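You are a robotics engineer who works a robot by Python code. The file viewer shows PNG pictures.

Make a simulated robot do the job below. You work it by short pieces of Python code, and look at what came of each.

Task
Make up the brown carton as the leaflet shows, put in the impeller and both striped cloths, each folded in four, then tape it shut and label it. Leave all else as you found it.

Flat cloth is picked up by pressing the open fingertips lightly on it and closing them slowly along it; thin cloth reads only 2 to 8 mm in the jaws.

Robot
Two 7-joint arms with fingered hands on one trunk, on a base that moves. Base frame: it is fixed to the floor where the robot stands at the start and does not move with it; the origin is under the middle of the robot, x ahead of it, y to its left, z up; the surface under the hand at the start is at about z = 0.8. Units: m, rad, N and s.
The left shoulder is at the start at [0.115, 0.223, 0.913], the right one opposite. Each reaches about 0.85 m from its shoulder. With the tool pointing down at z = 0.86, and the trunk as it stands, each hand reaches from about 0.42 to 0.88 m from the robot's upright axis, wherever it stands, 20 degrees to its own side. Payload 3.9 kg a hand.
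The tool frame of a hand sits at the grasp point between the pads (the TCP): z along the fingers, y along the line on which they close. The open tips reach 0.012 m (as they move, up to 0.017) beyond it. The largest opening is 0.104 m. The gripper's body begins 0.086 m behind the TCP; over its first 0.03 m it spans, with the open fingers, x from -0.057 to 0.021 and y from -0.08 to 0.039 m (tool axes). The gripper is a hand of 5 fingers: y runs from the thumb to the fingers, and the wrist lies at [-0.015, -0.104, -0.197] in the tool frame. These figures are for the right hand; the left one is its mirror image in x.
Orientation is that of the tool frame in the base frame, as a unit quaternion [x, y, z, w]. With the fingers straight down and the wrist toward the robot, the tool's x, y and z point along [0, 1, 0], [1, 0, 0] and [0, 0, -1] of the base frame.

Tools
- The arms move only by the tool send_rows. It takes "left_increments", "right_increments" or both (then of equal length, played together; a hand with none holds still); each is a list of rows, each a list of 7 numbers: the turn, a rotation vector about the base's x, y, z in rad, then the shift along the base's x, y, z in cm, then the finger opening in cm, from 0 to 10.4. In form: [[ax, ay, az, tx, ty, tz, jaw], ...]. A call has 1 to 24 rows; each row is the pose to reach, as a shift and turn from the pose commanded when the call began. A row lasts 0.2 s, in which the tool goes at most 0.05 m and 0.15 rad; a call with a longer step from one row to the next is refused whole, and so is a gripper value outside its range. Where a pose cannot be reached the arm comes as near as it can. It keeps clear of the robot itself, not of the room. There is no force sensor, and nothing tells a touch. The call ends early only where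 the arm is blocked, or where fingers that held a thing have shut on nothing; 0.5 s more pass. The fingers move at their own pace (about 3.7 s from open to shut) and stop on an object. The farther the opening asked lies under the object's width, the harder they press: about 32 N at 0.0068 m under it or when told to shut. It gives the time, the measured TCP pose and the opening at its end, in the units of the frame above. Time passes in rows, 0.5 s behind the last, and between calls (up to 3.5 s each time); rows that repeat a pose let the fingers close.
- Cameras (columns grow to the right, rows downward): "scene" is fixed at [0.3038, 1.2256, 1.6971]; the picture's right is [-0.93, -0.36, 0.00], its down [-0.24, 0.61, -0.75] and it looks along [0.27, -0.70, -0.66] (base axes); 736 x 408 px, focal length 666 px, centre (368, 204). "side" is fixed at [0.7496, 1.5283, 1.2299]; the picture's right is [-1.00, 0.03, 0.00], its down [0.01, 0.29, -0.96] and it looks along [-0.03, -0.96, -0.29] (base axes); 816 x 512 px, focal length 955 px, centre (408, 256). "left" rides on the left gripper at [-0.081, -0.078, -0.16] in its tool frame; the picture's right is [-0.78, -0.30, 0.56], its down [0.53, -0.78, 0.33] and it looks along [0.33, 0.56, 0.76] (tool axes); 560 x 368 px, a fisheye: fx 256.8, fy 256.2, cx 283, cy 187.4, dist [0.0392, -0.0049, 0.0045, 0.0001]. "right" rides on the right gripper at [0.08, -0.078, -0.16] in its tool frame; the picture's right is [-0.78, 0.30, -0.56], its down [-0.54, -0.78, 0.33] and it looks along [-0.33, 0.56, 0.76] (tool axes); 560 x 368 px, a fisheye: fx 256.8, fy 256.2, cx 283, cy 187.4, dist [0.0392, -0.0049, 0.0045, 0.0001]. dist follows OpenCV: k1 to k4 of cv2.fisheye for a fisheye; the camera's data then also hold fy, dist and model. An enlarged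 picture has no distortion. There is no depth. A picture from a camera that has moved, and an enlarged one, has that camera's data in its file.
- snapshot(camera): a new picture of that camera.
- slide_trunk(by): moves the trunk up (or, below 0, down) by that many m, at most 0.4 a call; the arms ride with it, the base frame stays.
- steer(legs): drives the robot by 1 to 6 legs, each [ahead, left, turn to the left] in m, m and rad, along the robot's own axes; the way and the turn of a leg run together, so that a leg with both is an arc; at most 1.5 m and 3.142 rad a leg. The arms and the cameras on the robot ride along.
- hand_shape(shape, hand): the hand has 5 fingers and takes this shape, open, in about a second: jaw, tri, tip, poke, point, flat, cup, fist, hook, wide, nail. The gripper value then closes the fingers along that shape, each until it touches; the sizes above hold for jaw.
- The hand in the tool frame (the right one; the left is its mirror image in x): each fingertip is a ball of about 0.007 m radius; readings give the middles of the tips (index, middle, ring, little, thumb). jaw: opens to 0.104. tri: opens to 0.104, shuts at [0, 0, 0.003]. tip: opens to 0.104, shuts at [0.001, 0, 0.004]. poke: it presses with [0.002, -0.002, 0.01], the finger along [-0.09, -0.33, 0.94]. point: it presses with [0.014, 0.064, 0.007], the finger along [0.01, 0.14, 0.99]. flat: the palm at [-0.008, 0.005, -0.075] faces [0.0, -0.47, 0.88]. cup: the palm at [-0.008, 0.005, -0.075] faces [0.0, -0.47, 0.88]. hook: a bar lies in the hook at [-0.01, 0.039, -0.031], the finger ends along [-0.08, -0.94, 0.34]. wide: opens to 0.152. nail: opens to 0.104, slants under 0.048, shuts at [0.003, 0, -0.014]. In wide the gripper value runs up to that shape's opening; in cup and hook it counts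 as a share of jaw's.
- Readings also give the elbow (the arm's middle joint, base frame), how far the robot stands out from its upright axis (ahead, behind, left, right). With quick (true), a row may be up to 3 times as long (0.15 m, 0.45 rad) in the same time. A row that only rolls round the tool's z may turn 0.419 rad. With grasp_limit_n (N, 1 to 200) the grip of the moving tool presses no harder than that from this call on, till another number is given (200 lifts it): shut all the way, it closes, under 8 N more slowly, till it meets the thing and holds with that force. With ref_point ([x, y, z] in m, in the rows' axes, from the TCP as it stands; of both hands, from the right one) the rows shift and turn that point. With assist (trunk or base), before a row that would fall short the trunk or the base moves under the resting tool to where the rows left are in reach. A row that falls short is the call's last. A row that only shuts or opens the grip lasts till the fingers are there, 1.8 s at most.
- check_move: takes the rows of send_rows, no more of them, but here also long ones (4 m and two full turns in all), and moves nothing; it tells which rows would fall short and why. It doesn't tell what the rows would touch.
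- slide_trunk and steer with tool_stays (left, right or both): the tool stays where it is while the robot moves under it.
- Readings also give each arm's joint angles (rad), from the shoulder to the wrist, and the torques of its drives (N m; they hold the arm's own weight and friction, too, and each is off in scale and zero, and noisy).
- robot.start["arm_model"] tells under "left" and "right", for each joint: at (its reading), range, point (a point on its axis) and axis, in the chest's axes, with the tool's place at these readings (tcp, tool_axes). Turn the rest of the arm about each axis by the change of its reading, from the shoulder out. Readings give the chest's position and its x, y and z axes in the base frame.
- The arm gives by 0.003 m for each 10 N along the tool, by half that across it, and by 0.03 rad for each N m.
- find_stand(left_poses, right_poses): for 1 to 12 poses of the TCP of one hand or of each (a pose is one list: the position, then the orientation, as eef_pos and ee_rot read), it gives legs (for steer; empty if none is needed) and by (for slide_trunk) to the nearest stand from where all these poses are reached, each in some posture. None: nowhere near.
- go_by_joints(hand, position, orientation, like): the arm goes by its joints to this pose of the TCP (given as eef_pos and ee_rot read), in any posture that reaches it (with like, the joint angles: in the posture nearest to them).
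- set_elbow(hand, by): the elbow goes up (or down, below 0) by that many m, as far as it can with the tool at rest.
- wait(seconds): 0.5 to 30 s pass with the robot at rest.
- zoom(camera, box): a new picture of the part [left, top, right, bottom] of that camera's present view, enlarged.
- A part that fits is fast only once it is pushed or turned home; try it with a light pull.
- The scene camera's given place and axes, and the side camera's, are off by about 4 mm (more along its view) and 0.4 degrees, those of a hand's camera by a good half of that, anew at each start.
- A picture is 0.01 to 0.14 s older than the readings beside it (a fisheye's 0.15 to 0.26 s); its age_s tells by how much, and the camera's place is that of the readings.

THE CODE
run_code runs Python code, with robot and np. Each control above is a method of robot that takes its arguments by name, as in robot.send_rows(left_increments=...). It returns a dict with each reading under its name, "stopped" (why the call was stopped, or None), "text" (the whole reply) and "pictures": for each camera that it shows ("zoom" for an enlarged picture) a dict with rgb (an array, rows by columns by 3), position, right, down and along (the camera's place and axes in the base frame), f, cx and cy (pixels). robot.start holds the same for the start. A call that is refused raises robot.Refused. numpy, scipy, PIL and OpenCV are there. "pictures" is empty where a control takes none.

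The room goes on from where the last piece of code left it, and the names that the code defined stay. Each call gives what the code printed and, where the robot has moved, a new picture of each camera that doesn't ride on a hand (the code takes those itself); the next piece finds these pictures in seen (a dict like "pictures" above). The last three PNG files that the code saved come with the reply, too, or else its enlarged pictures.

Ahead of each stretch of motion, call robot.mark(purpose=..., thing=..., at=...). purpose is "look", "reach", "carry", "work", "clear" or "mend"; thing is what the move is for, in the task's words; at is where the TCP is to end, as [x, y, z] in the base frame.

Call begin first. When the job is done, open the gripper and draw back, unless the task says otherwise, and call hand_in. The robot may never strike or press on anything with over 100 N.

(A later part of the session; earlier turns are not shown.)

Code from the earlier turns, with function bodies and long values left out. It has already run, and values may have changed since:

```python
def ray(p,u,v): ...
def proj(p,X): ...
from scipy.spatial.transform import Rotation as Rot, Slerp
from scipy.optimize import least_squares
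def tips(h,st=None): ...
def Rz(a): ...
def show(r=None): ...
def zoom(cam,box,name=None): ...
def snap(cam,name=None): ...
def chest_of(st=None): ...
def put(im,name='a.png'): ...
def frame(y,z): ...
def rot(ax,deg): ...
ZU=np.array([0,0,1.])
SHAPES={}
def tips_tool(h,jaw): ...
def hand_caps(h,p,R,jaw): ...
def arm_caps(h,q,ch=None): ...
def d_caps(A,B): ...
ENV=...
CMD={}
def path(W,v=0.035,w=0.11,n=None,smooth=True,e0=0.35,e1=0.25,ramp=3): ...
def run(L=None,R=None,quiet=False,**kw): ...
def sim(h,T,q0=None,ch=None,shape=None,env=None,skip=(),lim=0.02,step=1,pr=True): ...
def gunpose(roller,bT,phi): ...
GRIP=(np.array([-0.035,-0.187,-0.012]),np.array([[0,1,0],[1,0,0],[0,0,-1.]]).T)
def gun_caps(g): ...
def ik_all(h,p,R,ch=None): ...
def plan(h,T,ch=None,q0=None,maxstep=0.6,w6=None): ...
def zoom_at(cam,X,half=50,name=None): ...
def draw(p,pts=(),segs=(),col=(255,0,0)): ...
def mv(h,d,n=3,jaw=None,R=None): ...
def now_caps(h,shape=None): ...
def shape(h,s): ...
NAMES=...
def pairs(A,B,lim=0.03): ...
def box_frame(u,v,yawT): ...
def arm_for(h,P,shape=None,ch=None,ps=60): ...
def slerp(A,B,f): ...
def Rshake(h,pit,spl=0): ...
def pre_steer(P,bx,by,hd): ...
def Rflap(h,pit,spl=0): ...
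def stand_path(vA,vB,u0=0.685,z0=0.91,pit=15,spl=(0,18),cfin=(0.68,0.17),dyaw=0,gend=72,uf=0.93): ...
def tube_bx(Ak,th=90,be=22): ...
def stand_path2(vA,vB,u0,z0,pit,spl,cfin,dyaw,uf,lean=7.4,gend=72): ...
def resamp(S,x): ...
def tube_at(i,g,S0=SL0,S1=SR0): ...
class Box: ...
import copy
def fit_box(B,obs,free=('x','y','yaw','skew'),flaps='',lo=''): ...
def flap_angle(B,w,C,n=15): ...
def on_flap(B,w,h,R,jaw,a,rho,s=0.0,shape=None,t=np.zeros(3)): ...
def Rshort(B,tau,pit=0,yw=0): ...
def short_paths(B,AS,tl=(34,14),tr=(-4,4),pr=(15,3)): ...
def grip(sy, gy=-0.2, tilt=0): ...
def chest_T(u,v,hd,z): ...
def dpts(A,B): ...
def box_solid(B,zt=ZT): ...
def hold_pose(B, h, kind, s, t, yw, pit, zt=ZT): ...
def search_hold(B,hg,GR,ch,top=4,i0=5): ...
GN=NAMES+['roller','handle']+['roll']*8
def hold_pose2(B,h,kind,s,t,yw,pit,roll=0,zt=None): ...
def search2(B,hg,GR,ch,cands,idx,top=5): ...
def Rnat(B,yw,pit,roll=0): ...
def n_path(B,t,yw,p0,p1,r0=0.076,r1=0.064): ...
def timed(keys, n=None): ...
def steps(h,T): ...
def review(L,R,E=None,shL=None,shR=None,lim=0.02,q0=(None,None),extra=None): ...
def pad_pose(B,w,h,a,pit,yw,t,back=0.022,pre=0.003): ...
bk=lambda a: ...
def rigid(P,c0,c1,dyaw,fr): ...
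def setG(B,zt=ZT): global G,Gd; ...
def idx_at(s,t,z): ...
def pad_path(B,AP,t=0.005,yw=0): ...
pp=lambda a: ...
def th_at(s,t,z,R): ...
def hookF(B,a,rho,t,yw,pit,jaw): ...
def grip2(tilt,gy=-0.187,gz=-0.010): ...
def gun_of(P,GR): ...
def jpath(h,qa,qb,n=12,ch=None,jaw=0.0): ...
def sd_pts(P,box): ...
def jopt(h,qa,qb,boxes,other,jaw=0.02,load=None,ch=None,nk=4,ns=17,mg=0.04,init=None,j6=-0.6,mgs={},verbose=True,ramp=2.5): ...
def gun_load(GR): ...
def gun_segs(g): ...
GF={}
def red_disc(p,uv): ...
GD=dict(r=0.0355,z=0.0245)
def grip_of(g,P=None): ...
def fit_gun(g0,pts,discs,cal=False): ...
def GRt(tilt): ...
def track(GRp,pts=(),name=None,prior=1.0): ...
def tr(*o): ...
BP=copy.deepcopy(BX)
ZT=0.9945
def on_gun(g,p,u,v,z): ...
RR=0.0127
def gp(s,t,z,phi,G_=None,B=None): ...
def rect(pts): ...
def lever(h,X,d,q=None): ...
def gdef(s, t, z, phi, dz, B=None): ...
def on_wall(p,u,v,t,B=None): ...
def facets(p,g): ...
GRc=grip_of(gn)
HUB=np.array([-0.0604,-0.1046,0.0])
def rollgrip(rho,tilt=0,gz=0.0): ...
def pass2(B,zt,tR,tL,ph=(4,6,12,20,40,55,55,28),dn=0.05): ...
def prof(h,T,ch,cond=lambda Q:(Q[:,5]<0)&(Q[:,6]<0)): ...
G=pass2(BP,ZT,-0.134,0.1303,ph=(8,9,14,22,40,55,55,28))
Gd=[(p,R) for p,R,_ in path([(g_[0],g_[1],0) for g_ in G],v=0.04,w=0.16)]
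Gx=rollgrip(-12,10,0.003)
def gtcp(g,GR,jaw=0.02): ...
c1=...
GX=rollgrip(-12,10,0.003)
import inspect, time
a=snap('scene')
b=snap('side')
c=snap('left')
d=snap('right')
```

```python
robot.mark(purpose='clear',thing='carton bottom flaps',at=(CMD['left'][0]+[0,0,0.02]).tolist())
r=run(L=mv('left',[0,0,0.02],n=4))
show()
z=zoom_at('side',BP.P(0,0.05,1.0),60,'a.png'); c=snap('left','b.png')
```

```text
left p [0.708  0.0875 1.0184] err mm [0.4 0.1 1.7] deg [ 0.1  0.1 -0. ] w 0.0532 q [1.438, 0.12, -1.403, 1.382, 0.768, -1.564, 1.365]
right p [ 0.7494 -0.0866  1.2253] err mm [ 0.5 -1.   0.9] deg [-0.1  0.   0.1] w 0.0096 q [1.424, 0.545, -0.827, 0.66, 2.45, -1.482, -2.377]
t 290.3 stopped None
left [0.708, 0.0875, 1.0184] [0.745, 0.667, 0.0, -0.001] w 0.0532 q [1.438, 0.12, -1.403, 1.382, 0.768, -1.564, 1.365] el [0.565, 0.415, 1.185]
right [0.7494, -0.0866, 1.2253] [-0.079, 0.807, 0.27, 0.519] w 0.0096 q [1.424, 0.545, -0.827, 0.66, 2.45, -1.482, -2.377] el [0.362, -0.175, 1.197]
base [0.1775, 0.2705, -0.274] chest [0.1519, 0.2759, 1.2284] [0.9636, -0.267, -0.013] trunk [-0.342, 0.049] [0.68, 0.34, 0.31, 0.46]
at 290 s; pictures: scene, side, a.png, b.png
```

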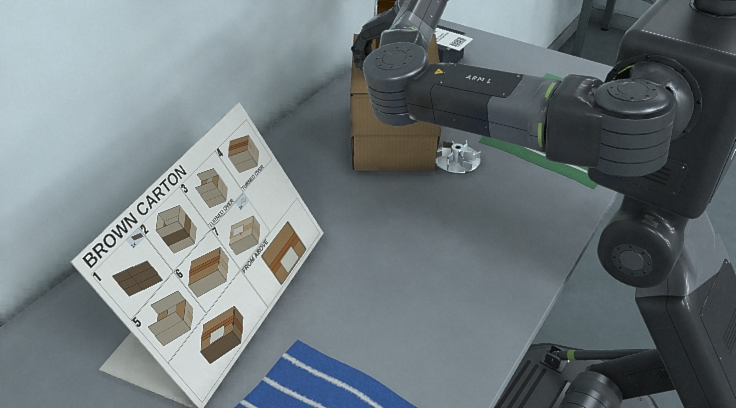

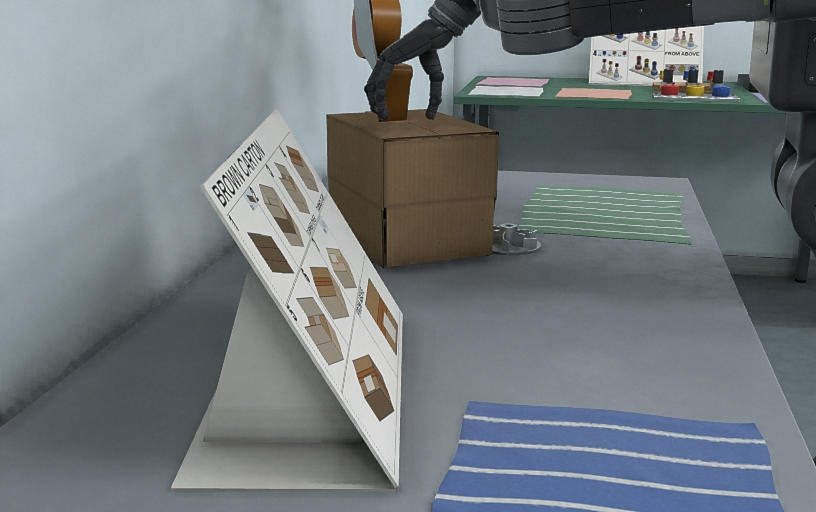

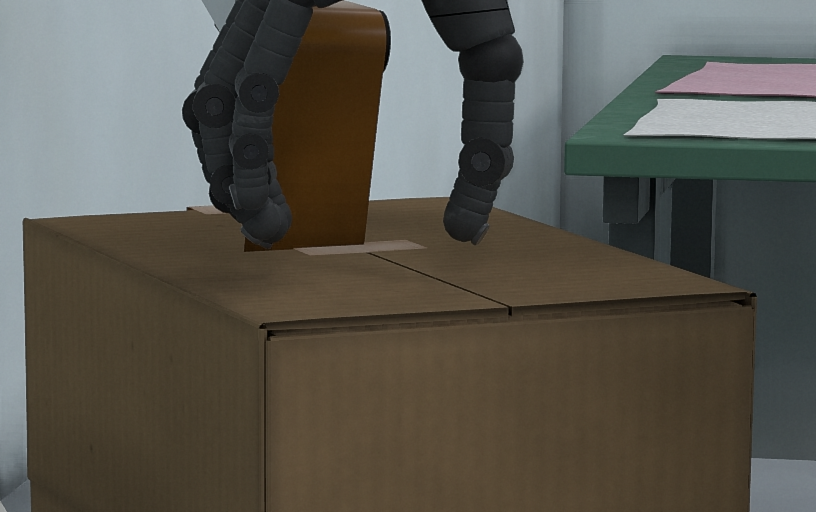

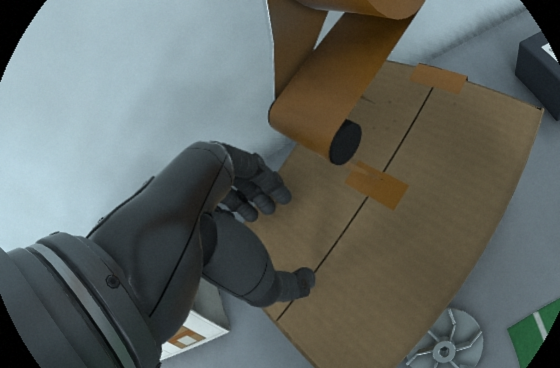

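```python
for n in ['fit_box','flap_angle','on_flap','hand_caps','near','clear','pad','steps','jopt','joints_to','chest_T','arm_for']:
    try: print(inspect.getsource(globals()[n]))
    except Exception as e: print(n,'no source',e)
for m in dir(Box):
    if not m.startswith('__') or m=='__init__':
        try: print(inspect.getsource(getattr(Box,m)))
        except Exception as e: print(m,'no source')
print(vars(BP))
z=zoom('right',[0,20,200,220],'a.png')
```

```text
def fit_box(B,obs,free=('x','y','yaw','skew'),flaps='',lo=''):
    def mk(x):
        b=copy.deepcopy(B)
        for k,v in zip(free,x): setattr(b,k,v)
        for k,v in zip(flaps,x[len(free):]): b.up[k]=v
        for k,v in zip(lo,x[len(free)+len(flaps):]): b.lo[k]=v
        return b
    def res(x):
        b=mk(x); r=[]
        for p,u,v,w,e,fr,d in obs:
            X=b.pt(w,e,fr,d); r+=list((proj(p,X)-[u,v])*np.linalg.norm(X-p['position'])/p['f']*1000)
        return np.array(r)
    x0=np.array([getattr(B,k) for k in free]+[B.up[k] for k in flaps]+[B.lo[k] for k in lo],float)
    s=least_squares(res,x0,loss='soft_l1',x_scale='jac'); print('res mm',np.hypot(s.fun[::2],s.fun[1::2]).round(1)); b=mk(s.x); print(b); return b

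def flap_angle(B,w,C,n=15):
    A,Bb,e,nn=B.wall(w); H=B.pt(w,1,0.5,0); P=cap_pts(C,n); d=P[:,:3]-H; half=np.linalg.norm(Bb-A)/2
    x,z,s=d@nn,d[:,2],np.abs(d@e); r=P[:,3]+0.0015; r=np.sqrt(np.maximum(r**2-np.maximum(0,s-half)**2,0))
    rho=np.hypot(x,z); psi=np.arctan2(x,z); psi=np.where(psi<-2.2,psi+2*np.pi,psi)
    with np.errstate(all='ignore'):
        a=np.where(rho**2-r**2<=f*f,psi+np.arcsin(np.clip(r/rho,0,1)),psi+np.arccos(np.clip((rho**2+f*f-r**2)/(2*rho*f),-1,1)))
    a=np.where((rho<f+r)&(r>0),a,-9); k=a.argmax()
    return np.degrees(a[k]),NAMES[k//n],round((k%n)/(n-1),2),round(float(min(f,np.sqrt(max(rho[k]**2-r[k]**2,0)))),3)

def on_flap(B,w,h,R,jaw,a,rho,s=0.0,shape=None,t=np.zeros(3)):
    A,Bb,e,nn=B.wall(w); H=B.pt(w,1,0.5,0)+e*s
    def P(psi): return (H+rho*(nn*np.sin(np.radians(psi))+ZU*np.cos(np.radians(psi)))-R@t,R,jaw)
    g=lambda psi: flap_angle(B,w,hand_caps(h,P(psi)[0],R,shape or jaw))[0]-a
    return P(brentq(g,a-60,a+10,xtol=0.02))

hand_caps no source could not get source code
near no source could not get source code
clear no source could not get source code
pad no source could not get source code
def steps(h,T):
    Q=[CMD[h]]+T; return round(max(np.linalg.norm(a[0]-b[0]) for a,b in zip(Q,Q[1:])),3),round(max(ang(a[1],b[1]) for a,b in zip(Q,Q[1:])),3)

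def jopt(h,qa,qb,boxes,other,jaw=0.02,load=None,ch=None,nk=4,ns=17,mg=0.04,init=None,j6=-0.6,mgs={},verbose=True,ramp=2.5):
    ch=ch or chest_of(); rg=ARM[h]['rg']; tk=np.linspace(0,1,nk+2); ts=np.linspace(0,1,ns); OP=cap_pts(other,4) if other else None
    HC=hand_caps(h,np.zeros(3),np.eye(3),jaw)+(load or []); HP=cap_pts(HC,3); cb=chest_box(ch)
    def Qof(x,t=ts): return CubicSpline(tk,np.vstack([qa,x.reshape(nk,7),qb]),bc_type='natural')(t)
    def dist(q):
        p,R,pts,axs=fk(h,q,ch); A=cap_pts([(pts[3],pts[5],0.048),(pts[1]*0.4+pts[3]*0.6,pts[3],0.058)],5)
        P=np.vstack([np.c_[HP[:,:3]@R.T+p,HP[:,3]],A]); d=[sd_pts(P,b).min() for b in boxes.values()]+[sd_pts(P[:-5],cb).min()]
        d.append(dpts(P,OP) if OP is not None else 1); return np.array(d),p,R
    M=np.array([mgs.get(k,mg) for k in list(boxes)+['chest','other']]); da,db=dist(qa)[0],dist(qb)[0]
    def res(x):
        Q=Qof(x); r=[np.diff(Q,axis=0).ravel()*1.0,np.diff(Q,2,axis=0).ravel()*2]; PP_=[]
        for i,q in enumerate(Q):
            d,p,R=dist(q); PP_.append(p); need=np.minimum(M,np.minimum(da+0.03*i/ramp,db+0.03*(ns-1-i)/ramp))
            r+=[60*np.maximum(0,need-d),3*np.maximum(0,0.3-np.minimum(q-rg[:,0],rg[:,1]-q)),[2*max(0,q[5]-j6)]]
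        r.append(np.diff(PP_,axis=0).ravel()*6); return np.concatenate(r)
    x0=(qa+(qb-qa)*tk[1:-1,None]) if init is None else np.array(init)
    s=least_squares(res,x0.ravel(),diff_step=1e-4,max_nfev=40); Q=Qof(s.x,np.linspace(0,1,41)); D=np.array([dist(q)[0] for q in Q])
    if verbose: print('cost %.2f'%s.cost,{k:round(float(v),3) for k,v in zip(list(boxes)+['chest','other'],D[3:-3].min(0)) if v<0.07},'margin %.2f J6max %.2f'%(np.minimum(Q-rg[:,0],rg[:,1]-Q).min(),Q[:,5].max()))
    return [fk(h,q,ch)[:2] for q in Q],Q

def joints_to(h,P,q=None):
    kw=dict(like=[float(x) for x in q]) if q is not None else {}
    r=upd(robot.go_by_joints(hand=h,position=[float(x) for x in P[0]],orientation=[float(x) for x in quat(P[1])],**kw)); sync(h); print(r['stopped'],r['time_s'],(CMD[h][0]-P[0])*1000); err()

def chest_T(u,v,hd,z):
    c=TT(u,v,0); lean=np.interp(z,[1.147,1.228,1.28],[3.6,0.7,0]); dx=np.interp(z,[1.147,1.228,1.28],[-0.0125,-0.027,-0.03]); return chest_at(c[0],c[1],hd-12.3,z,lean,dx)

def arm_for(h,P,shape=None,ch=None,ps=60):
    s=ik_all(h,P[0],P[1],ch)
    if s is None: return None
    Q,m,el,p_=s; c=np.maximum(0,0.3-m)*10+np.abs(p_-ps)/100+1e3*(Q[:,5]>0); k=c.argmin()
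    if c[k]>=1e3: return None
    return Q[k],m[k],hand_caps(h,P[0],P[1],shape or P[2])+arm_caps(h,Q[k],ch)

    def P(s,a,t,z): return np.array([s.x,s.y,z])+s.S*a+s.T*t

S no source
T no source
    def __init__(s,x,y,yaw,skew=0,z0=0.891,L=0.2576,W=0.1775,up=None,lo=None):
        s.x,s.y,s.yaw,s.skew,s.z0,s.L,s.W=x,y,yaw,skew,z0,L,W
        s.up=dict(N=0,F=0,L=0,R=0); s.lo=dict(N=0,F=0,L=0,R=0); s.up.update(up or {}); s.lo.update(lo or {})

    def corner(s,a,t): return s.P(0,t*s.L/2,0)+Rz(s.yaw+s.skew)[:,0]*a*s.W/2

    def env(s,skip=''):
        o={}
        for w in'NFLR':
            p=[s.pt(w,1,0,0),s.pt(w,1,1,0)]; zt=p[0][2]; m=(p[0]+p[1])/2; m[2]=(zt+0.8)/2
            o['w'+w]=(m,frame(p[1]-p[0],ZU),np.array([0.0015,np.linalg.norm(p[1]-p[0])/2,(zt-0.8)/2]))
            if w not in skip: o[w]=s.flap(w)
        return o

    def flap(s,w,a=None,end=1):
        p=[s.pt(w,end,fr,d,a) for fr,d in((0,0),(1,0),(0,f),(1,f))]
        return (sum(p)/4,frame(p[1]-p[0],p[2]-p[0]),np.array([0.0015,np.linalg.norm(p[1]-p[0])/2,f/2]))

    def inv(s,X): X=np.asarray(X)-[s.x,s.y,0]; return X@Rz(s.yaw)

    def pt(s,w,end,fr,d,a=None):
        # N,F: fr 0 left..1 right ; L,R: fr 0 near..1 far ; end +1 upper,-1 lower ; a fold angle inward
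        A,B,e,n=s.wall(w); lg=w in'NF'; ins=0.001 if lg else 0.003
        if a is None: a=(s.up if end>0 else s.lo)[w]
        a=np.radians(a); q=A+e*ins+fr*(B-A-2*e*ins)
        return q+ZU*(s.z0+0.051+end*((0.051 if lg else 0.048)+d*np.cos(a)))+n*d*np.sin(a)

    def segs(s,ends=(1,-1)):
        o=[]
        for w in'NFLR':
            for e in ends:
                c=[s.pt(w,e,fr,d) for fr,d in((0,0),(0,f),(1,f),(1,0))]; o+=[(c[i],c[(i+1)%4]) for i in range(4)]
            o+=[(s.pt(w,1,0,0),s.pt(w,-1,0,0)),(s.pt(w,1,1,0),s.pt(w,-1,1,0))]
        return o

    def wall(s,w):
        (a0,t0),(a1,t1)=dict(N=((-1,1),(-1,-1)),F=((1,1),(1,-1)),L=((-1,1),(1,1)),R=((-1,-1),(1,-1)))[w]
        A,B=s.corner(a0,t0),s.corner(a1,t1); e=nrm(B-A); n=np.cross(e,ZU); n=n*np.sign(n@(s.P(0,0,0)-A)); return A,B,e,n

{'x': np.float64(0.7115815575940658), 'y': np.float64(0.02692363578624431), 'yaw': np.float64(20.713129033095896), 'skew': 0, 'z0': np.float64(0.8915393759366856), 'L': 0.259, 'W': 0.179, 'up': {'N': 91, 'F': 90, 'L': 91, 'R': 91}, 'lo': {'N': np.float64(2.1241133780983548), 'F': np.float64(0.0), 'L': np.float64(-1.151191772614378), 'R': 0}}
at 290 s; pictures: a.png
```

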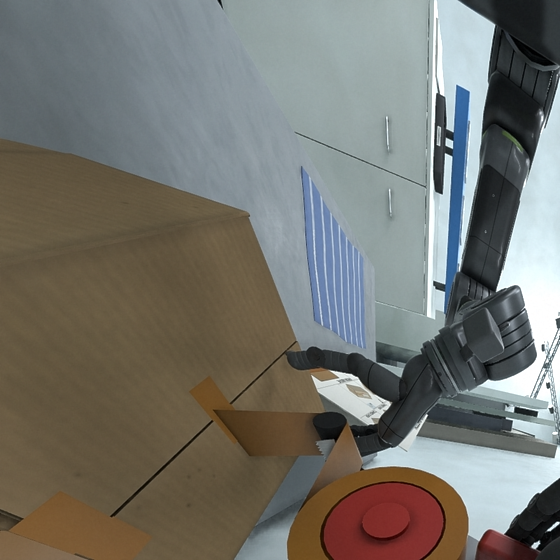

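```python
zs=zoom_at('side',BP.P(0,0.05,1.0),60); zr=z; pl=snap('left')
def top_fit(B,obs,zt=0.9945,hs=0.0903,ht=0.1303,fz=True):
    # obs: (pic,u,v,s,t,dz)
    def mk(x):
        b=copy.deepcopy(B); b.x,b.y,b.yaw=x[:3]; return b
    def res(x):
        b=mk(x); r=[]
        for p,u,v,s,t,dz in obs:
            X=b.P(s,t,(x[3] if fz else zt)+dz); r+=list((proj(p,X)-[u,v])*np.linalg.norm(X-p['position'])/p['f']*1000)
        return np.array(r)
    s=least_squares(res,[B.x,B.y,B.yaw,zt],loss='soft_l1',x_scale=[.01,.01,1,.01]); print('res',np.hypot(s.fun[::2],s.fun[1::2]).round(1),s.x.round(4)); return mk(s.x),s.x[3]
hs=0.0903
obs=[(zs,755,294,-hs,0.124,0),(zs,262,326,hs,0.124,0),(zs,24,219,hs,-0.125,0),(zs,510,307,0,0.124,0),(zr,248,213,-hs,0.124,0),(zr,297,342,0,0.124,0),(pl,543,110,-hs,-0.125,0),(pl,279,319,0,0.124,0)]
B2,z2=top_fit(BP,obs)
print(BP.inv(B2.P(0,0,0)))
put(draw(zs,segs=B2.segs((1,))),'a.png'); put(draw(pl,segs=B2.segs((1,))),'b.png')
```

```text
res [3.7 2.6 5.6 1.4 9.  0.9 2.4 1.2] [ 0.7051  0.0227 20.8807  0.9937]
[-0.0075 -0.0017  0.    ]
Traceback (most recent call last):
  File "code190", line 17, in <module>
    put(draw(zs,segs=B2.segs((1,))),'a.png'); put(draw(pl,segs=B2.segs((1,))),'b.png')
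                     ~~~~~~~^^^^^^
  File "code104", line 25, in segs
    c=[s.pt(w,e,fr,d) for fr,d in((0,0),(0,f),(1,f),(1,0))]; o+=[(c[i],c[(i+1)%4]) for i in range(4)]
       ~~~~^^^^^^^^^^
  File "code104", line 20, in pt
    return q+ZU*(s.z0+0.051+end*((0.051 if lg else 0.048)+d*np.cos(a)))+n*d*np.sin(a)
                                                          ~^~~~~~~~~~
TypeError: unsupported operand type(s) for *: 'function' and 'float'
at 290 s; pictures: 485_zoom.png
```

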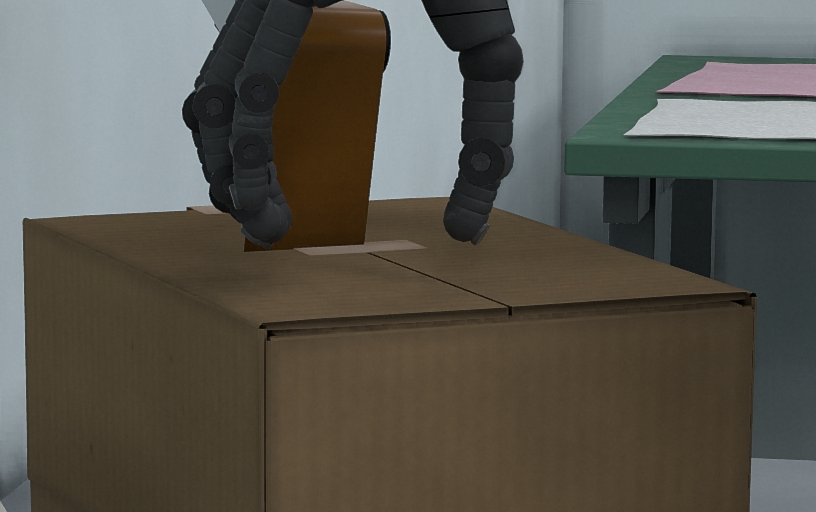

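```python
f=0.091
BPp=copy.deepcopy(BP); BP=B2
print(NAMES, GN if 'GN' in globals() else '')
print(ENV.keys())
g,GRc2=track(GRc,name='a.png'); print(BP.inv(g[0]))
print(GRc)
print(GF, GD, RR, HUB, GRIP)
for k in ('GX','GH','Rl','X'):
    print(k, globals().get(k))
```

```text
['idx1', 'idx2', 'mid1', 'mid2', 'ring1', 'ring2', 'lit1', 'lit2', 'th1', 'th2', 'palm1', 'palm2', 'palm3', 'flange', 'cam', 'wrist', 'fore', 'elbow', 'upper'] ['idx1', 'idx2', 'mid1', 'mid2', 'ring1', 'ring2', 'lit1', 'lit2', 'th1', 'th2', 'palm1', 'palm2', 'palm3', 'flange', 'cam', 'wrist', 'fore', 'elbow', 'upper', 'roller', 'handle', 'roll', 'roll', 'roll', 'roll', 'roll', 'roll', 'roll', 'roll']
dict_keys(['table', 'wall', 'leaflet', 'stand', 'block', 'imp', 'gunroll', 'gunhandle'])
disc res 0.11 grip pos [-0.0301 -0.1877  0.0057] rot xyz [25.4 -4.7  5.4]
[ 0.0206 -0.0076  1.0714]
(array([-0.03  , -0.1899,  0.0052]), array([[-0.1057,  0.994 ,  0.0275],
       [ 0.9148,  0.0864,  0.3946],
       [ 0.3899,  0.0668, -0.9184]]))
{'roller': array([-0.0001,  0.0007,  0.0262]), 'hub': array([-0.0604, -0.1045,  0.029 ]), 'tipT': array([-0.0263, -0.0096,  0.0256]), 'root': array([-0.0167, -0.0205,  0.0245]), 'tipB': array([-0.0263, -0.0096, -0.0243])} {'r': np.float64(0.036020631960823196), 'z': np.float64(0.025196925991408377)} 0.0127 [-0.0604 -0.1046  0.    ] (array([-0.035, -0.187, -0.012]), array([[ 0.,  1.,  0.],
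       [ 1.,  0.,  0.],
       [ 0.,  0., -1.]]))
GX (array([-0.059 , -0.0979,  0.0042]), array([[ 0.2048,  0.9781,  0.0361],
       [ 0.9633, -0.2079,  0.1699],
       [ 0.1736,  0.    , -0.9848]]))
GH (array([0.6974, 0.0643, 1.025 ]), array([[-0.3532, -0.0185, -0.9354],
       [ 0.9341,  0.049 , -0.3537],
       [ 0.0523, -0.9986,  0.    ]]))
Rl [[-0.0071  0.9999  0.0102]
 [ 0.5735  0.0124 -0.8191]
 [-0.8192  0.     -0.5736]]
X [0.7149 0.0181 1.2998]
at 290 s; pictures: a.png
```

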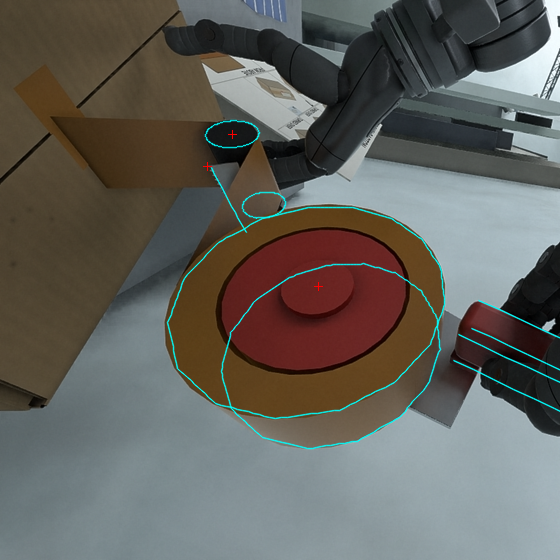

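```python
GRc=GRc2
ENV2={k:v for k,v in ENV.items() if not k.startswith('gun')}
GH=gunpose(BP.P(0.005,0.04,1.028),BP.T,-3)
Xh=GH[0]+GH[1]@np.array([-0.035,-0.275,0]); el=35; yw=-20
zt_=Rz(yw)@(-BP.T*np.cos(np.radians(el))-ZU*np.sin(np.radians(el))); Rl=frame(Rz(yw)@BP.S,zt_)
PL=(Xh-Rl@np.array([0.003,0,0.003]),Rl,0.07)
PLpre=(PL[0]-Rl[:,2]*0.07,Rl,0.07)
p0,R0,_=CMD['left']
L=timed([(0,CMD['left']),(4,(p0+BP.T*0.06+[0,0,0.06],slerp(R0,Rl,0.15),0.06)),(10,(p0+BP.T*0.07+[0,0,0.24],slerp(R0,Rl,0.7),0.07)),(15,PLpre)])
g0=gun_of(CMD['right'],GRc)
R=timed([(0,CMD['right']),(4,CMD['right']),(15,gtcp(GH,GRc,0.0))])
ex=[gun_caps(gun_of(P,GRc)) for P in R]
sl,sr,dm=review(L,R,{'box':box_solid(BP)},extra=ex)
L2=path([PLpre,PL],n=5); R2=[R[-1]]*5
review(L+L2,R+R2,None)
print(PL[0],R[-1][0])
```

```text
left n 15 ikerr 0.0000 margin 0.49 q [ 1.79  0.39 -1.15  1.53  1.11 -1.17  1.82] {}
right n 15 ikerr 0.0000 margin 0.36 q [ 1.19  0.51 -0.52  1.38  1.82 -1.39 -2.02] {}
 arms (0.037, 'idx1', 'roller') row 0
 chest 0.244 steps (np.float64(0.034), np.float64(0.103)) (np.float64(0.016), np.float64(0.057))
  left {'box': (0.016, 0)}
  right {}
left n 20 ikerr 0.0000 margin 0.49 q [ 1.68  0.24 -1.14  1.45  0.94 -1.16  1.86] {}
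right n 20 ikerr 0.0001 margin 0.36 q [ 1.2   0.52 -0.53  1.38  1.82 -1.38 -2.02] {}
 arms (0.012, 'th2', 'lit1') row 19
 chest 0.244 steps (np.float64(0.034), np.float64(0.103)) (np.float64(0.016), np.float64(0.057))
[0.7131 0.0165 1.305 ] [0.7045 0.0226 1.2139]
at 290 s; pictures: none, as the robot has not moved
```

```python
robot.mark(purpose='mend',thing='tape gun',at=PLpre[0].tolist())
r=run(L=L,R=R)
g,GRc2=track(GRc,name='a.png'); print(BP.inv(g[0]), Rot.from_matrix(g[1]@GH[1].T).as_rotvec(degrees=True))
pl=snap('left'); put(draw(pl,pts=[Xh],segs=gun_segs(g)),'b.png')
```

```text
left p [0.7121 0.0739 1.3463] err mm [-0.2  0.1  1.2] deg [ 0.1 -0.  -0.2] w 0.068 q [1.618, 0.288, -0.874, 1.534, 0.942, -1.36, 1.709]
right p [0.7043 0.022  1.2152] err mm [-0.2 -0.6  1.3] deg [ 0.2  0.3 -0.2] w 0.0092 q [1.393, 0.696, -0.942, 1.389, 2.147, -1.154, -2.115]
disc res 0.14 grip pos [-0.0301 -0.1872  0.0055] rot xyz [27.3 -4.   8.1]
[0.0093 0.0495 1.0324] [ 3.4726 -0.4509  0.684 ]
at 295 s; pictures: scene, side, a.png, b.png
```

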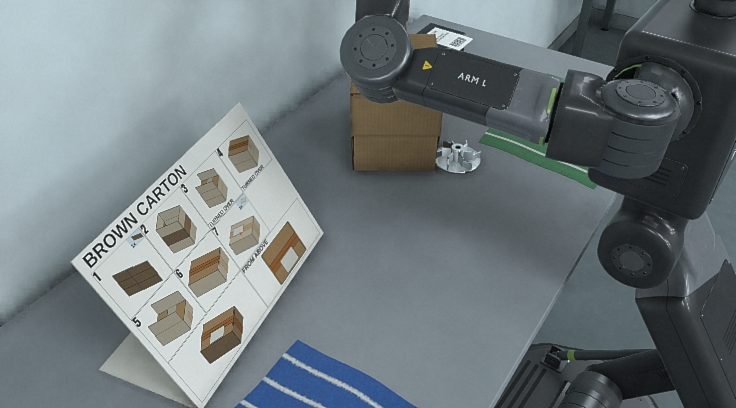

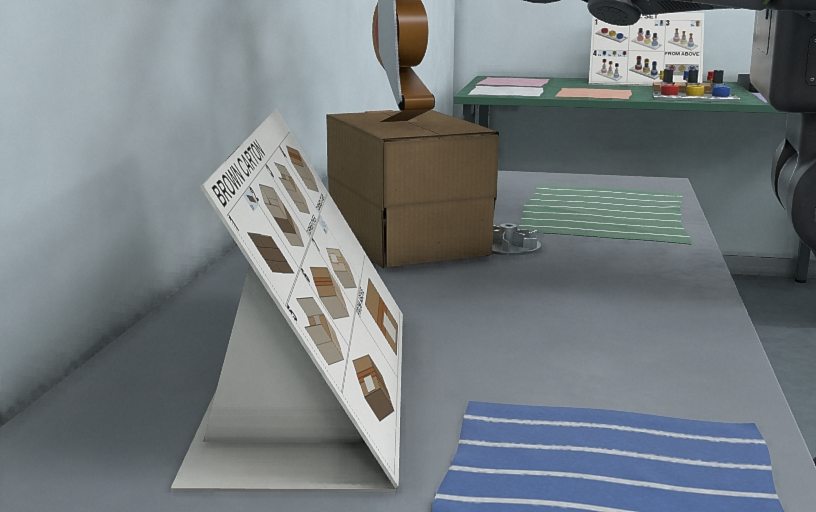

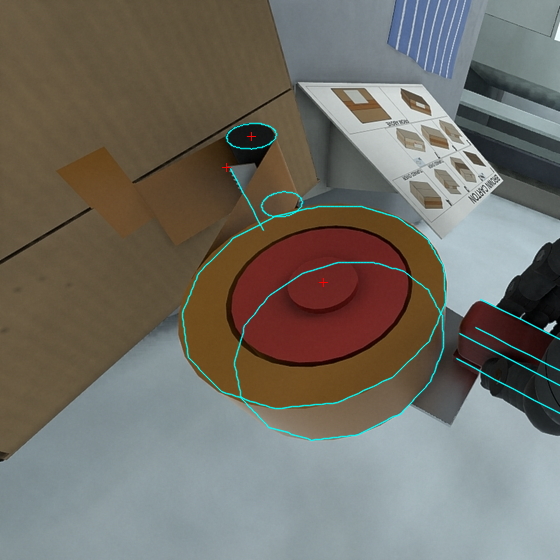

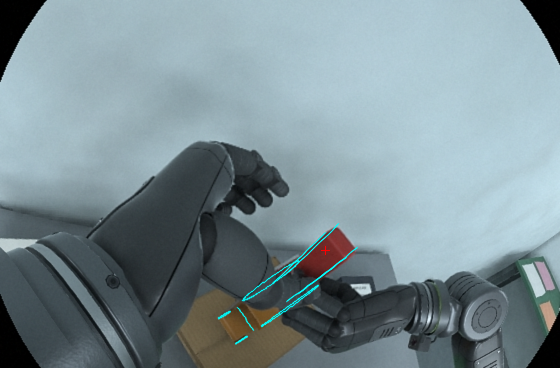

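```python
zl=zoom_at('left',Xh,60); put(np.hstack([zl['rgb'],draw(zl,pts=[Xh],segs=gun_segs(g))]),'a.png')
for yw in(-20,-12,-6,0):
  for el in (25,35,45):
    X_=g[0]+g[1]@np.array([-0.035,-0.275,0])
    zt_=Rz(yw)@(-BP.T*np.cos(np.radians(el))-ZU*np.sin(np.radians(el))); Rl_=frame(Rz(yw)@BP.S,zt_); P_=(X_-Rl_@np.array([0.003,0,0.003]),Rl_,0.05)
    a=arm_for('left',P_)
    print(yw,el,None if a is None else (round(a[1],2),round(d_caps(a[2],now_caps('right')),3)))
```

```text
-20 25 (np.float64(0.61), np.float64(0.02))
-20 35 (np.float64(0.55), np.float64(0.02))
-20 45 (np.float64(0.47), np.float64(0.02))
-12 25 (np.float64(0.56), np.float64(0.019))
-12 35 (np.float64(0.5), np.float64(0.021))
-12 45 (np.float64(0.42), np.float64(0.021))
-6 25 (np.float64(0.52), np.float64(0.019))
-6 35 (np.float64(0.45), np.float64(0.021))
-6 45 (np.float64(0.38), np.float64(0.022))
0 25 (np.float64(0.46), np.float64(0.018))
0 35 (np.float64(0.41), np.float64(0.021))
0 45 (np.float64(0.33), np.float64(0.023))
at 295 s; pictures: a.png
```

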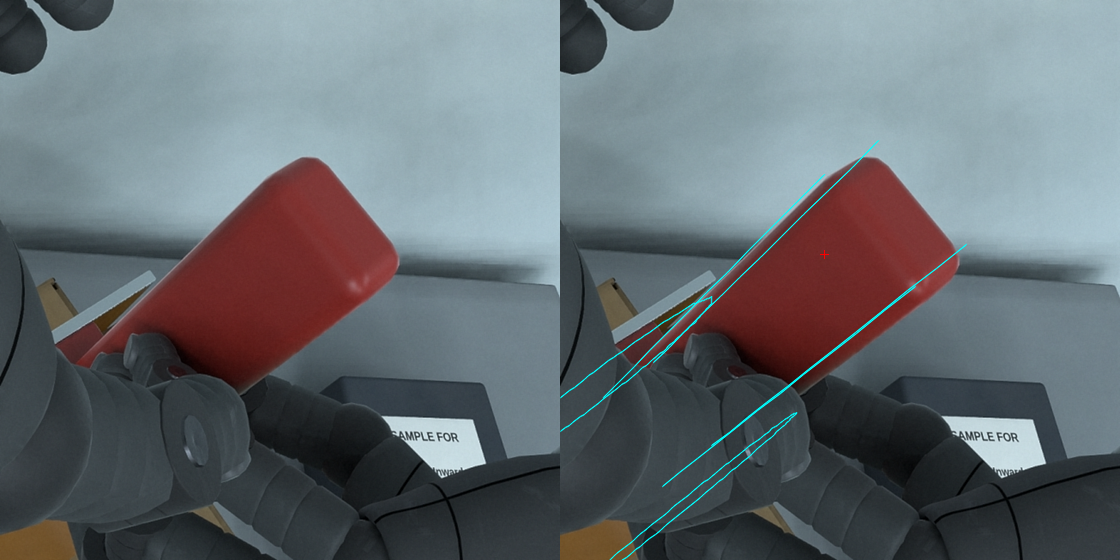

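```python
gX,gY,gZ=g[1].T
X_=g[0]+g[1]@np.array([-0.035,-0.272,0])
GXs=rollgrip(-12,10,0.003); PRr=gtcp(g,GXs); ar=arm_for('right',(PRr[0],PRr[1],0.104))
print('right roll',ar[1])
for a_ in (0,20,40,60,80):
  for b_ in (0,):
    Rl_=rot(gX,-a_)@frame(-gX,gY)
    P_=(X_-Rl_@np.array([0.003,0,0.003]),Rl_,0.05)
    out=[]
    s_=ik_all('left',P_[0],P_[1])
    if s_ is None: print(a_,None); continue
    Qs,ms,el_,ps=s_; k=np.where(Qs[:,5]<0)[0]
    if not len(k): print(a_,'none J6<0'); continue
    k=k[ms[k].argmax()]; C=hand_caps('left',*P_)+arm_caps('left',Qs[k],chest_of())
    print(a_,Rl_[:,2].round(2),round(ms[k],2),Qs[k].round(2),ps[k],round(d_caps(C,now_caps('right')),3),round(d_caps(C,ar[2]),3))
```

```text
right roll 0.29648990444768364
0 None
20 [ 0.31  0.23 -0.92] 0.11 [ 2.11 -0.29 -1.6   0.44  1.73 -1.35 -0.28] 108.0 0.022 0.102
40 [ 0.59  0.32 -0.74] 0.21 [ 2.09 -0.19 -1.57  0.86  1.33 -1.32 -0.1 ] 108.0 0.021 0.101
60 [ 0.8   0.37 -0.47] 0.23 [ 2.04 -0.17 -1.57  1.11  0.94 -1.38 -0.02] 108.0 0.003 0.101
80 [ 0.91  0.38 -0.14] 0.24 [ 1.89 -0.16 -1.54  1.29  0.49 -1.48 -0.08] 102.0 -0.023 0.089
at 295 s; pictures: none, as the robot has not moved
```

```python
X_=g[0]+g[1]@np.array([-0.035,-0.275,0]); yw=-4; el=35
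zt_=Rz(yw)@(-BP.T*np.cos(np.radians(el))-ZU*np.sin(np.radians(el))); Rl=frame(Rz(yw)@BP.S,zt_)
PL=(X_-Rl@np.array([0.003,0,0.003]),Rl,0.056)
L=timed([(0,CMD['left']),(3,(PL[0]-Rl[:,2]*0.04,slerp(CMD['left'][1],Rl,0.85),0.06)),(7,PL)])
sl,sr,dm=review(L,None)
assert dm>0.012
robot.mark(purpose='mend',thing='tape gun',at=PL[0].tolist())
r=run(L=L)
zl=zoom_at('left',X_,70); put(np.hstack([zl['rgb'],draw(zl,pts=[X_]+list(tips('left')),segs=gun_segs(g))]),'a.png')
print((tips('left')-g[0])@g[1])
```

```text
left n 7 ikerr 0.0000 margin 0.52 q [ 1.7   0.12 -1.15  1.46  0.71 -1.42  2.14] {}
 arms (0.018, 'th2', 'palm3') row 4
 chest 0.263 steps (np.float64(0.016), np.float64(0.11)) None
left p [0.7116 0.0105 1.3069] err mm [-0.5 -0.1  0.6] deg [ 0.1  0.3 -0.3] w 0.056 q [1.635, 0.091, -1.044, 1.471, 0.639, -1.475, 2.07]
right p [0.7042 0.0219 1.2149] err mm [-0.3 -0.7  1. ] deg [ 0.2  0.3 -0.2] w 0.0088 q [1.391, 0.696, -0.944, 1.391, 2.145, -1.152, -2.115]
[[-0.0434 -0.2824 -0.0336]
 [-0.0346 -0.2676 -0.0346]
 [-0.0237 -0.2554 -0.0359]
 [-0.0064 -0.2466 -0.0405]
 [-0.0331 -0.2798  0.0359]]
at 296 s; pictures: scene, side, a.png
```

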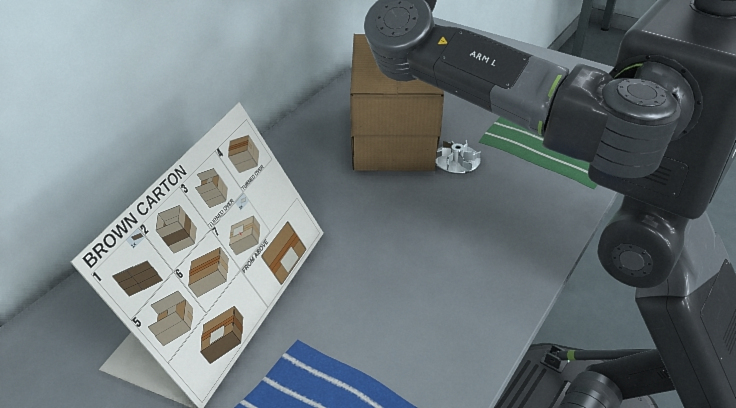

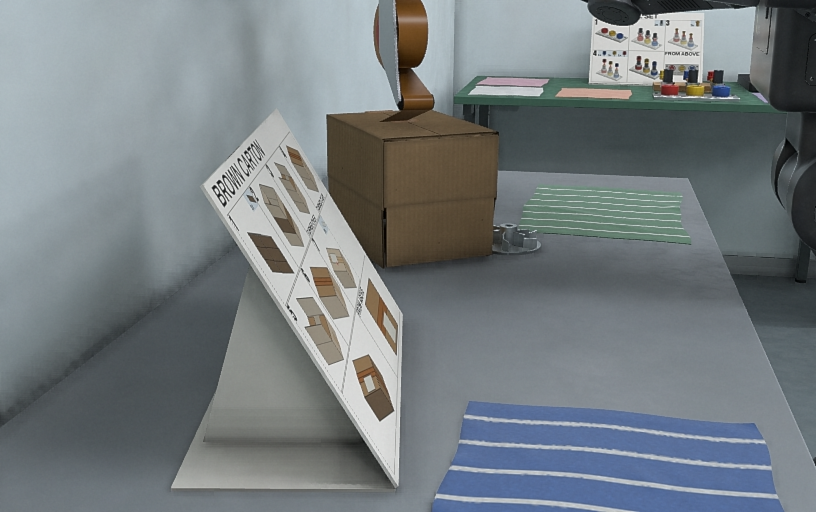

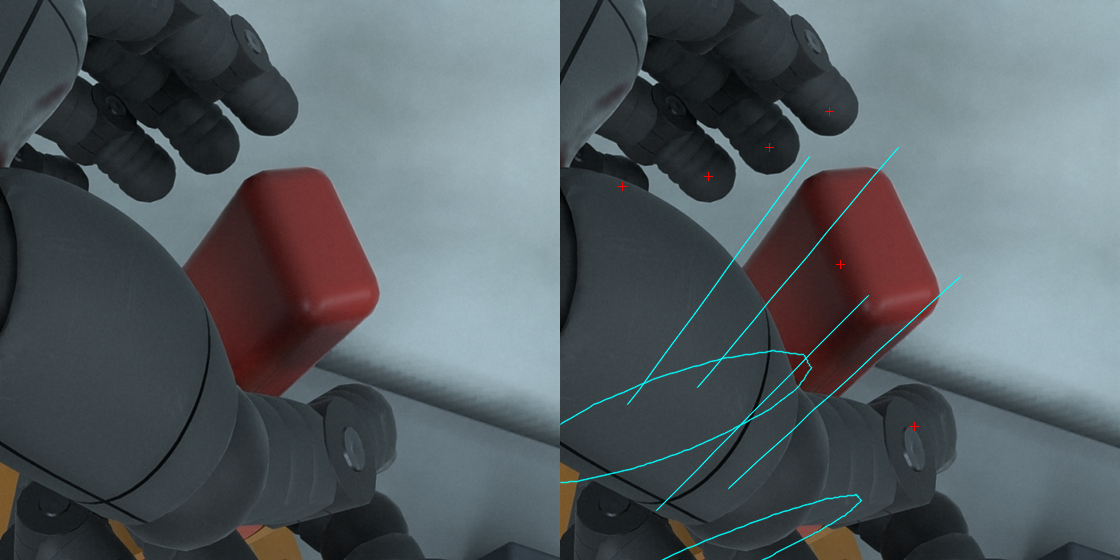

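```python
def to_gun(X,g): return (np.asarray(X)-g[0])@g[1]
o,dv=ray(zl,311,241); o=to_gun(o,g); dv=dv@g[1]
for gx in(-0.030,-0.035,-0.04): print(gx,(o+dv*(gx-o[0])/dv[0]).round(4))
# size-based
pts=[(243,174),(328,166),(381,306),(299,327)]
def res(x):
    C=[(x[0]+0.0105,x[1],x[2]-0.015),(x[0]-0.0105,x[1],x[2]-0.015),(x[0]-0.0105,x[1],x[2]+0.015),(x[0]+0.0105,x[1],x[2]+0.015)]
    return np.concatenate([proj(zl,g[0]+g[1]@np.array(c))-p for c,p in zip(C,pts)])
s=least_squares(res,[-0.035,-0.29,0]); print(s.x,s.fun.round(0))
zr=snap('right','b.png')
```

```text
-0.03 [-0.03   -0.2945  0.0047]
-0.035 [-0.035  -0.288   0.0018]
-0.04 [-0.04   -0.2815 -0.0011]
[-0.0303 -0.2948  0.0047] [-5.  5. -2.  3.  8. -3. -1. -4.]
at 296 s; pictures: b.png
```

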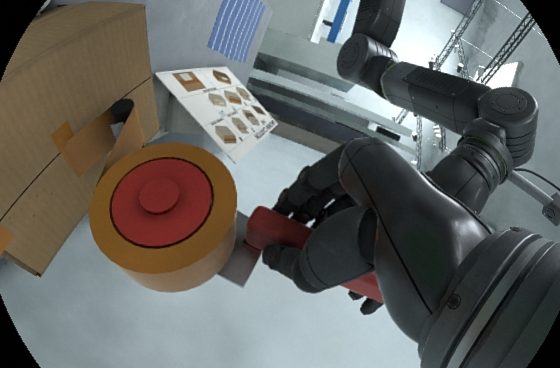

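```python
d_=g[1]@np.array([0.003,0.004,0.003]); PL=(CMD['left'][0]+d_,Rl,0.0)
L=[(PL[0],Rl,0.05),(PL[0],Rl,0.0),(PL[0],Rl,0.0)]
r=run(L=L,grasp_limit_n=25)
print(((tips('left')-g[0])@g[1]).round(4))
g1,_=track(GRc); print(BP.inv(g1[0]))
zl=zoom_at('left',X_,70,'a.png')
```

```text
left p [0.7077 0.0129 1.3023] err mm [-0.4  0.2 -0.2] deg [ 0.1 -0.  -0.2] w 0.0252 q [1.625, 0.099, -1.049, 1.501, 0.628, -1.487, 2.086]
right p [0.7041 0.0211 1.2161] err mm [-0.4 -1.5  2.2] deg [ 0.4  0.3 -0.3] w 0.0092 q [1.391, 0.698, -0.942, 1.391, 2.147, -1.15, -2.112]
[[-0.0384 -0.2777 -0.0174]
 [-0.0307 -0.2627 -0.0179]
 [-0.0174 -0.25   -0.0149]
 [-0.0007 -0.2426 -0.0166]
 [-0.0305 -0.274   0.0256]]
disc res 0.13 grip pos [-0.03   -0.1898  0.0047] rot xyz [26.5 -5.4  9. ]
[0.0073 0.0523 1.0317]
at 299 s; pictures: scene, side, a.png
```

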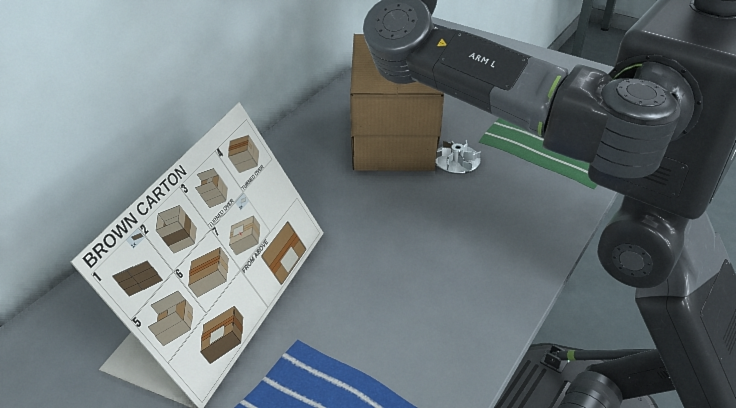

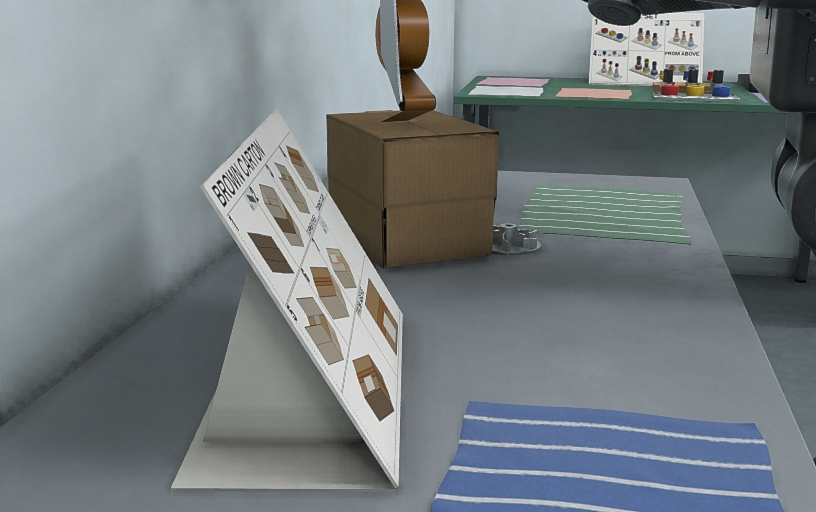

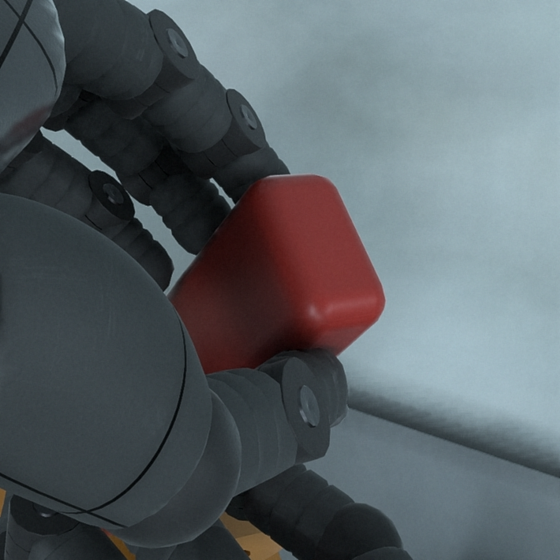

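```python
g=g1; gX,gY,gZ=g[1].T
PRr=gtcp(g,GXs); p0,R0,_=CMD['right']
Rpre=(PRr[0]+gZ*0.066,PRr[1],0.104)
R=timed([(0,(p0,R0,0.06)),(4,(p0+gZ*0.055+gY*0.008,slerp(R0,PRr[1],0.3),0.085)),(10,Rpre)])
sl,sr,dm=review(None,R,{'box':box_solid(BP)})
GC=gun_caps(g)
print([round(d_caps(a[1],GC),3) for a in sr])
sim('right',R+path([Rpre,(PRr[0],PRr[1],0.104)],n=4))
print(SHAPES.keys())
```

```text
right n 10 ikerr 0.0000 margin 0.69 q [ 0.54  0.36  0.05  1.63  1.83 -1.31 -2.18] {}
 arms (0.026, 'lit2', 'lit2') row 0
 chest 0.263 steps None (np.float64(0.02), np.float64(0.077))
  left {}
  right {}
[np.float64(0.012), np.float64(0.021), np.float64(0.034), np.float64(0.039), np.float64(0.037), np.float64(0.032), np.float64(0.031), np.float64(0.033), np.float64(0.037), np.float64(0.037)]
right n 14 ikerr 0.0001 margin 0.67 q [ 0.69  0.27 -0.04  1.42  1.77 -1.28 -2.25] {}
dict_keys(['flat', 'jaw'])
at 299 s; pictures: none, as the robot has not moved
```

```python
robot.mark(purpose='mend',thing='tape gun',at=Rpre[0].tolist())
r=run(R=[(p0,R0,0.055)])
def track_free(g0,cam='right',pts=(),name=None,box=None,w=(0.05,0.05)):
    z=zoom(cam,box) if box else zoom_at(cam,g0[0]+g0[1]@np.array([-0.04,-0.07,0.025]),130)
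    c=red_disc(z,proj(z,g0[0]+g0[1]@(GF['hub']+[0.025,0,0]))); return z,c
z,c=track_free(g); put(draw(z,pts=[g[0]+g[1]@GF[k] for k in('roller','tipT','hub')],segs=gun_segs(g)),'a.png')
```

```text
left p [0.7075 0.012  1.3021] err mm [-0.6 -0.7 -0.4] deg [-0.1  0.1 -0.3] w 0.0252 q [1.623, 0.098, -1.049, 1.501, 0.627, -1.485, 2.087]
right p [0.7041 0.0222 1.2152] err mm [-0.4 -0.4  1.3] deg [ 0.1  0.2 -0. ] w 0.054 q [1.391, 0.696, -0.942, 1.391, 2.143, -1.152, -2.115]
at 300 s; pictures: scene, side, a.png
```

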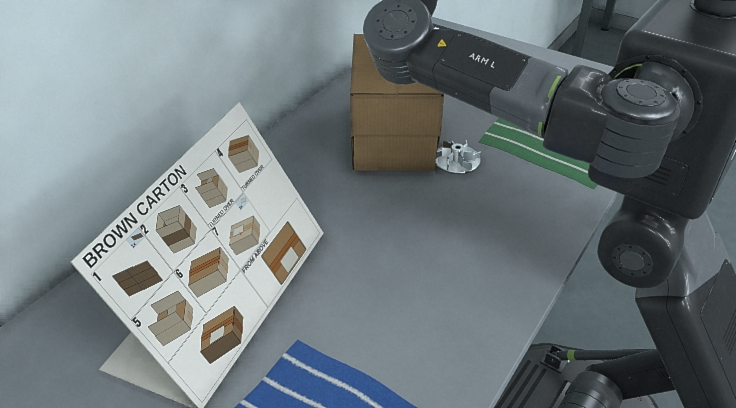

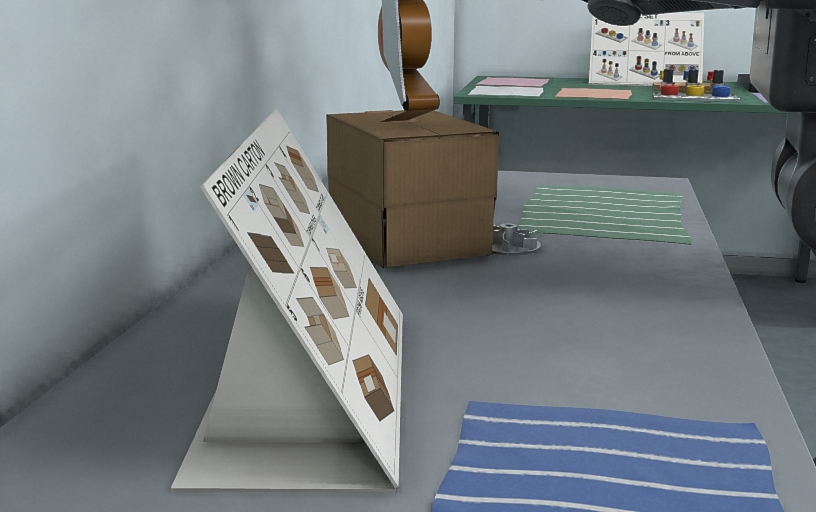

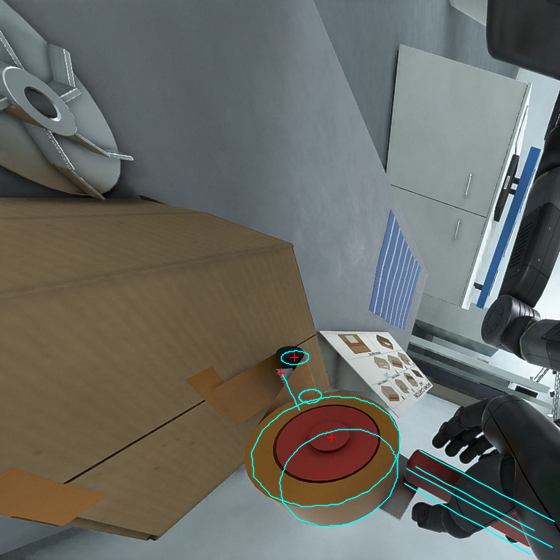

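```python
CMD['right']=(CMD['right'][0],CMD['right'][1],0.055)
Rpre=(PRr[0]+gZ*0.07,PRr[1],0.104)
R=timed([(0,CMD['right']),(4,(p0+gZ*0.058+gY*0.008,slerp(R0,PRr[1],0.3),0.085)),(10,Rpre)])
r=run(R=R)
shape('right','wide')
z=zoom_at('right',g[0]+g[1]@np.array([-0.04,-0.07,0.025]),100); put(np.hstack([z['rgb'],draw(z,pts=[g[0]+g[1]@GF[k] for k in('roller','tipT','hub')],segs=gun_segs(g))]),'a.png')
```

```text
left p [0.7075 0.0121 1.3021] err mm [-0.6 -0.6 -0.4] deg [-0.1  0.1 -0.3] w 0.0248 q [1.621, 0.099, -1.049, 1.499, 0.627, -1.482, 2.087]
right p [ 0.6459 -0.0186  1.1216] err mm [-0.4 -0.4  1.6] deg [0.1 0.2 0.1] w 0.1 q [0.648, 0.82, -0.489, 1.648, 2.419, -0.89, -2.464]
None [[0.006, 0.0818, -0.0133], [-0.011, 0.081, -0.011], [-0.027, 0.0794, -0.0144], [-0.0454, 0.0743, -0.033], [-0.0011, -0.0829, -0.0138]] 0.1492
at 304 s; pictures: scene, side, a.png
```

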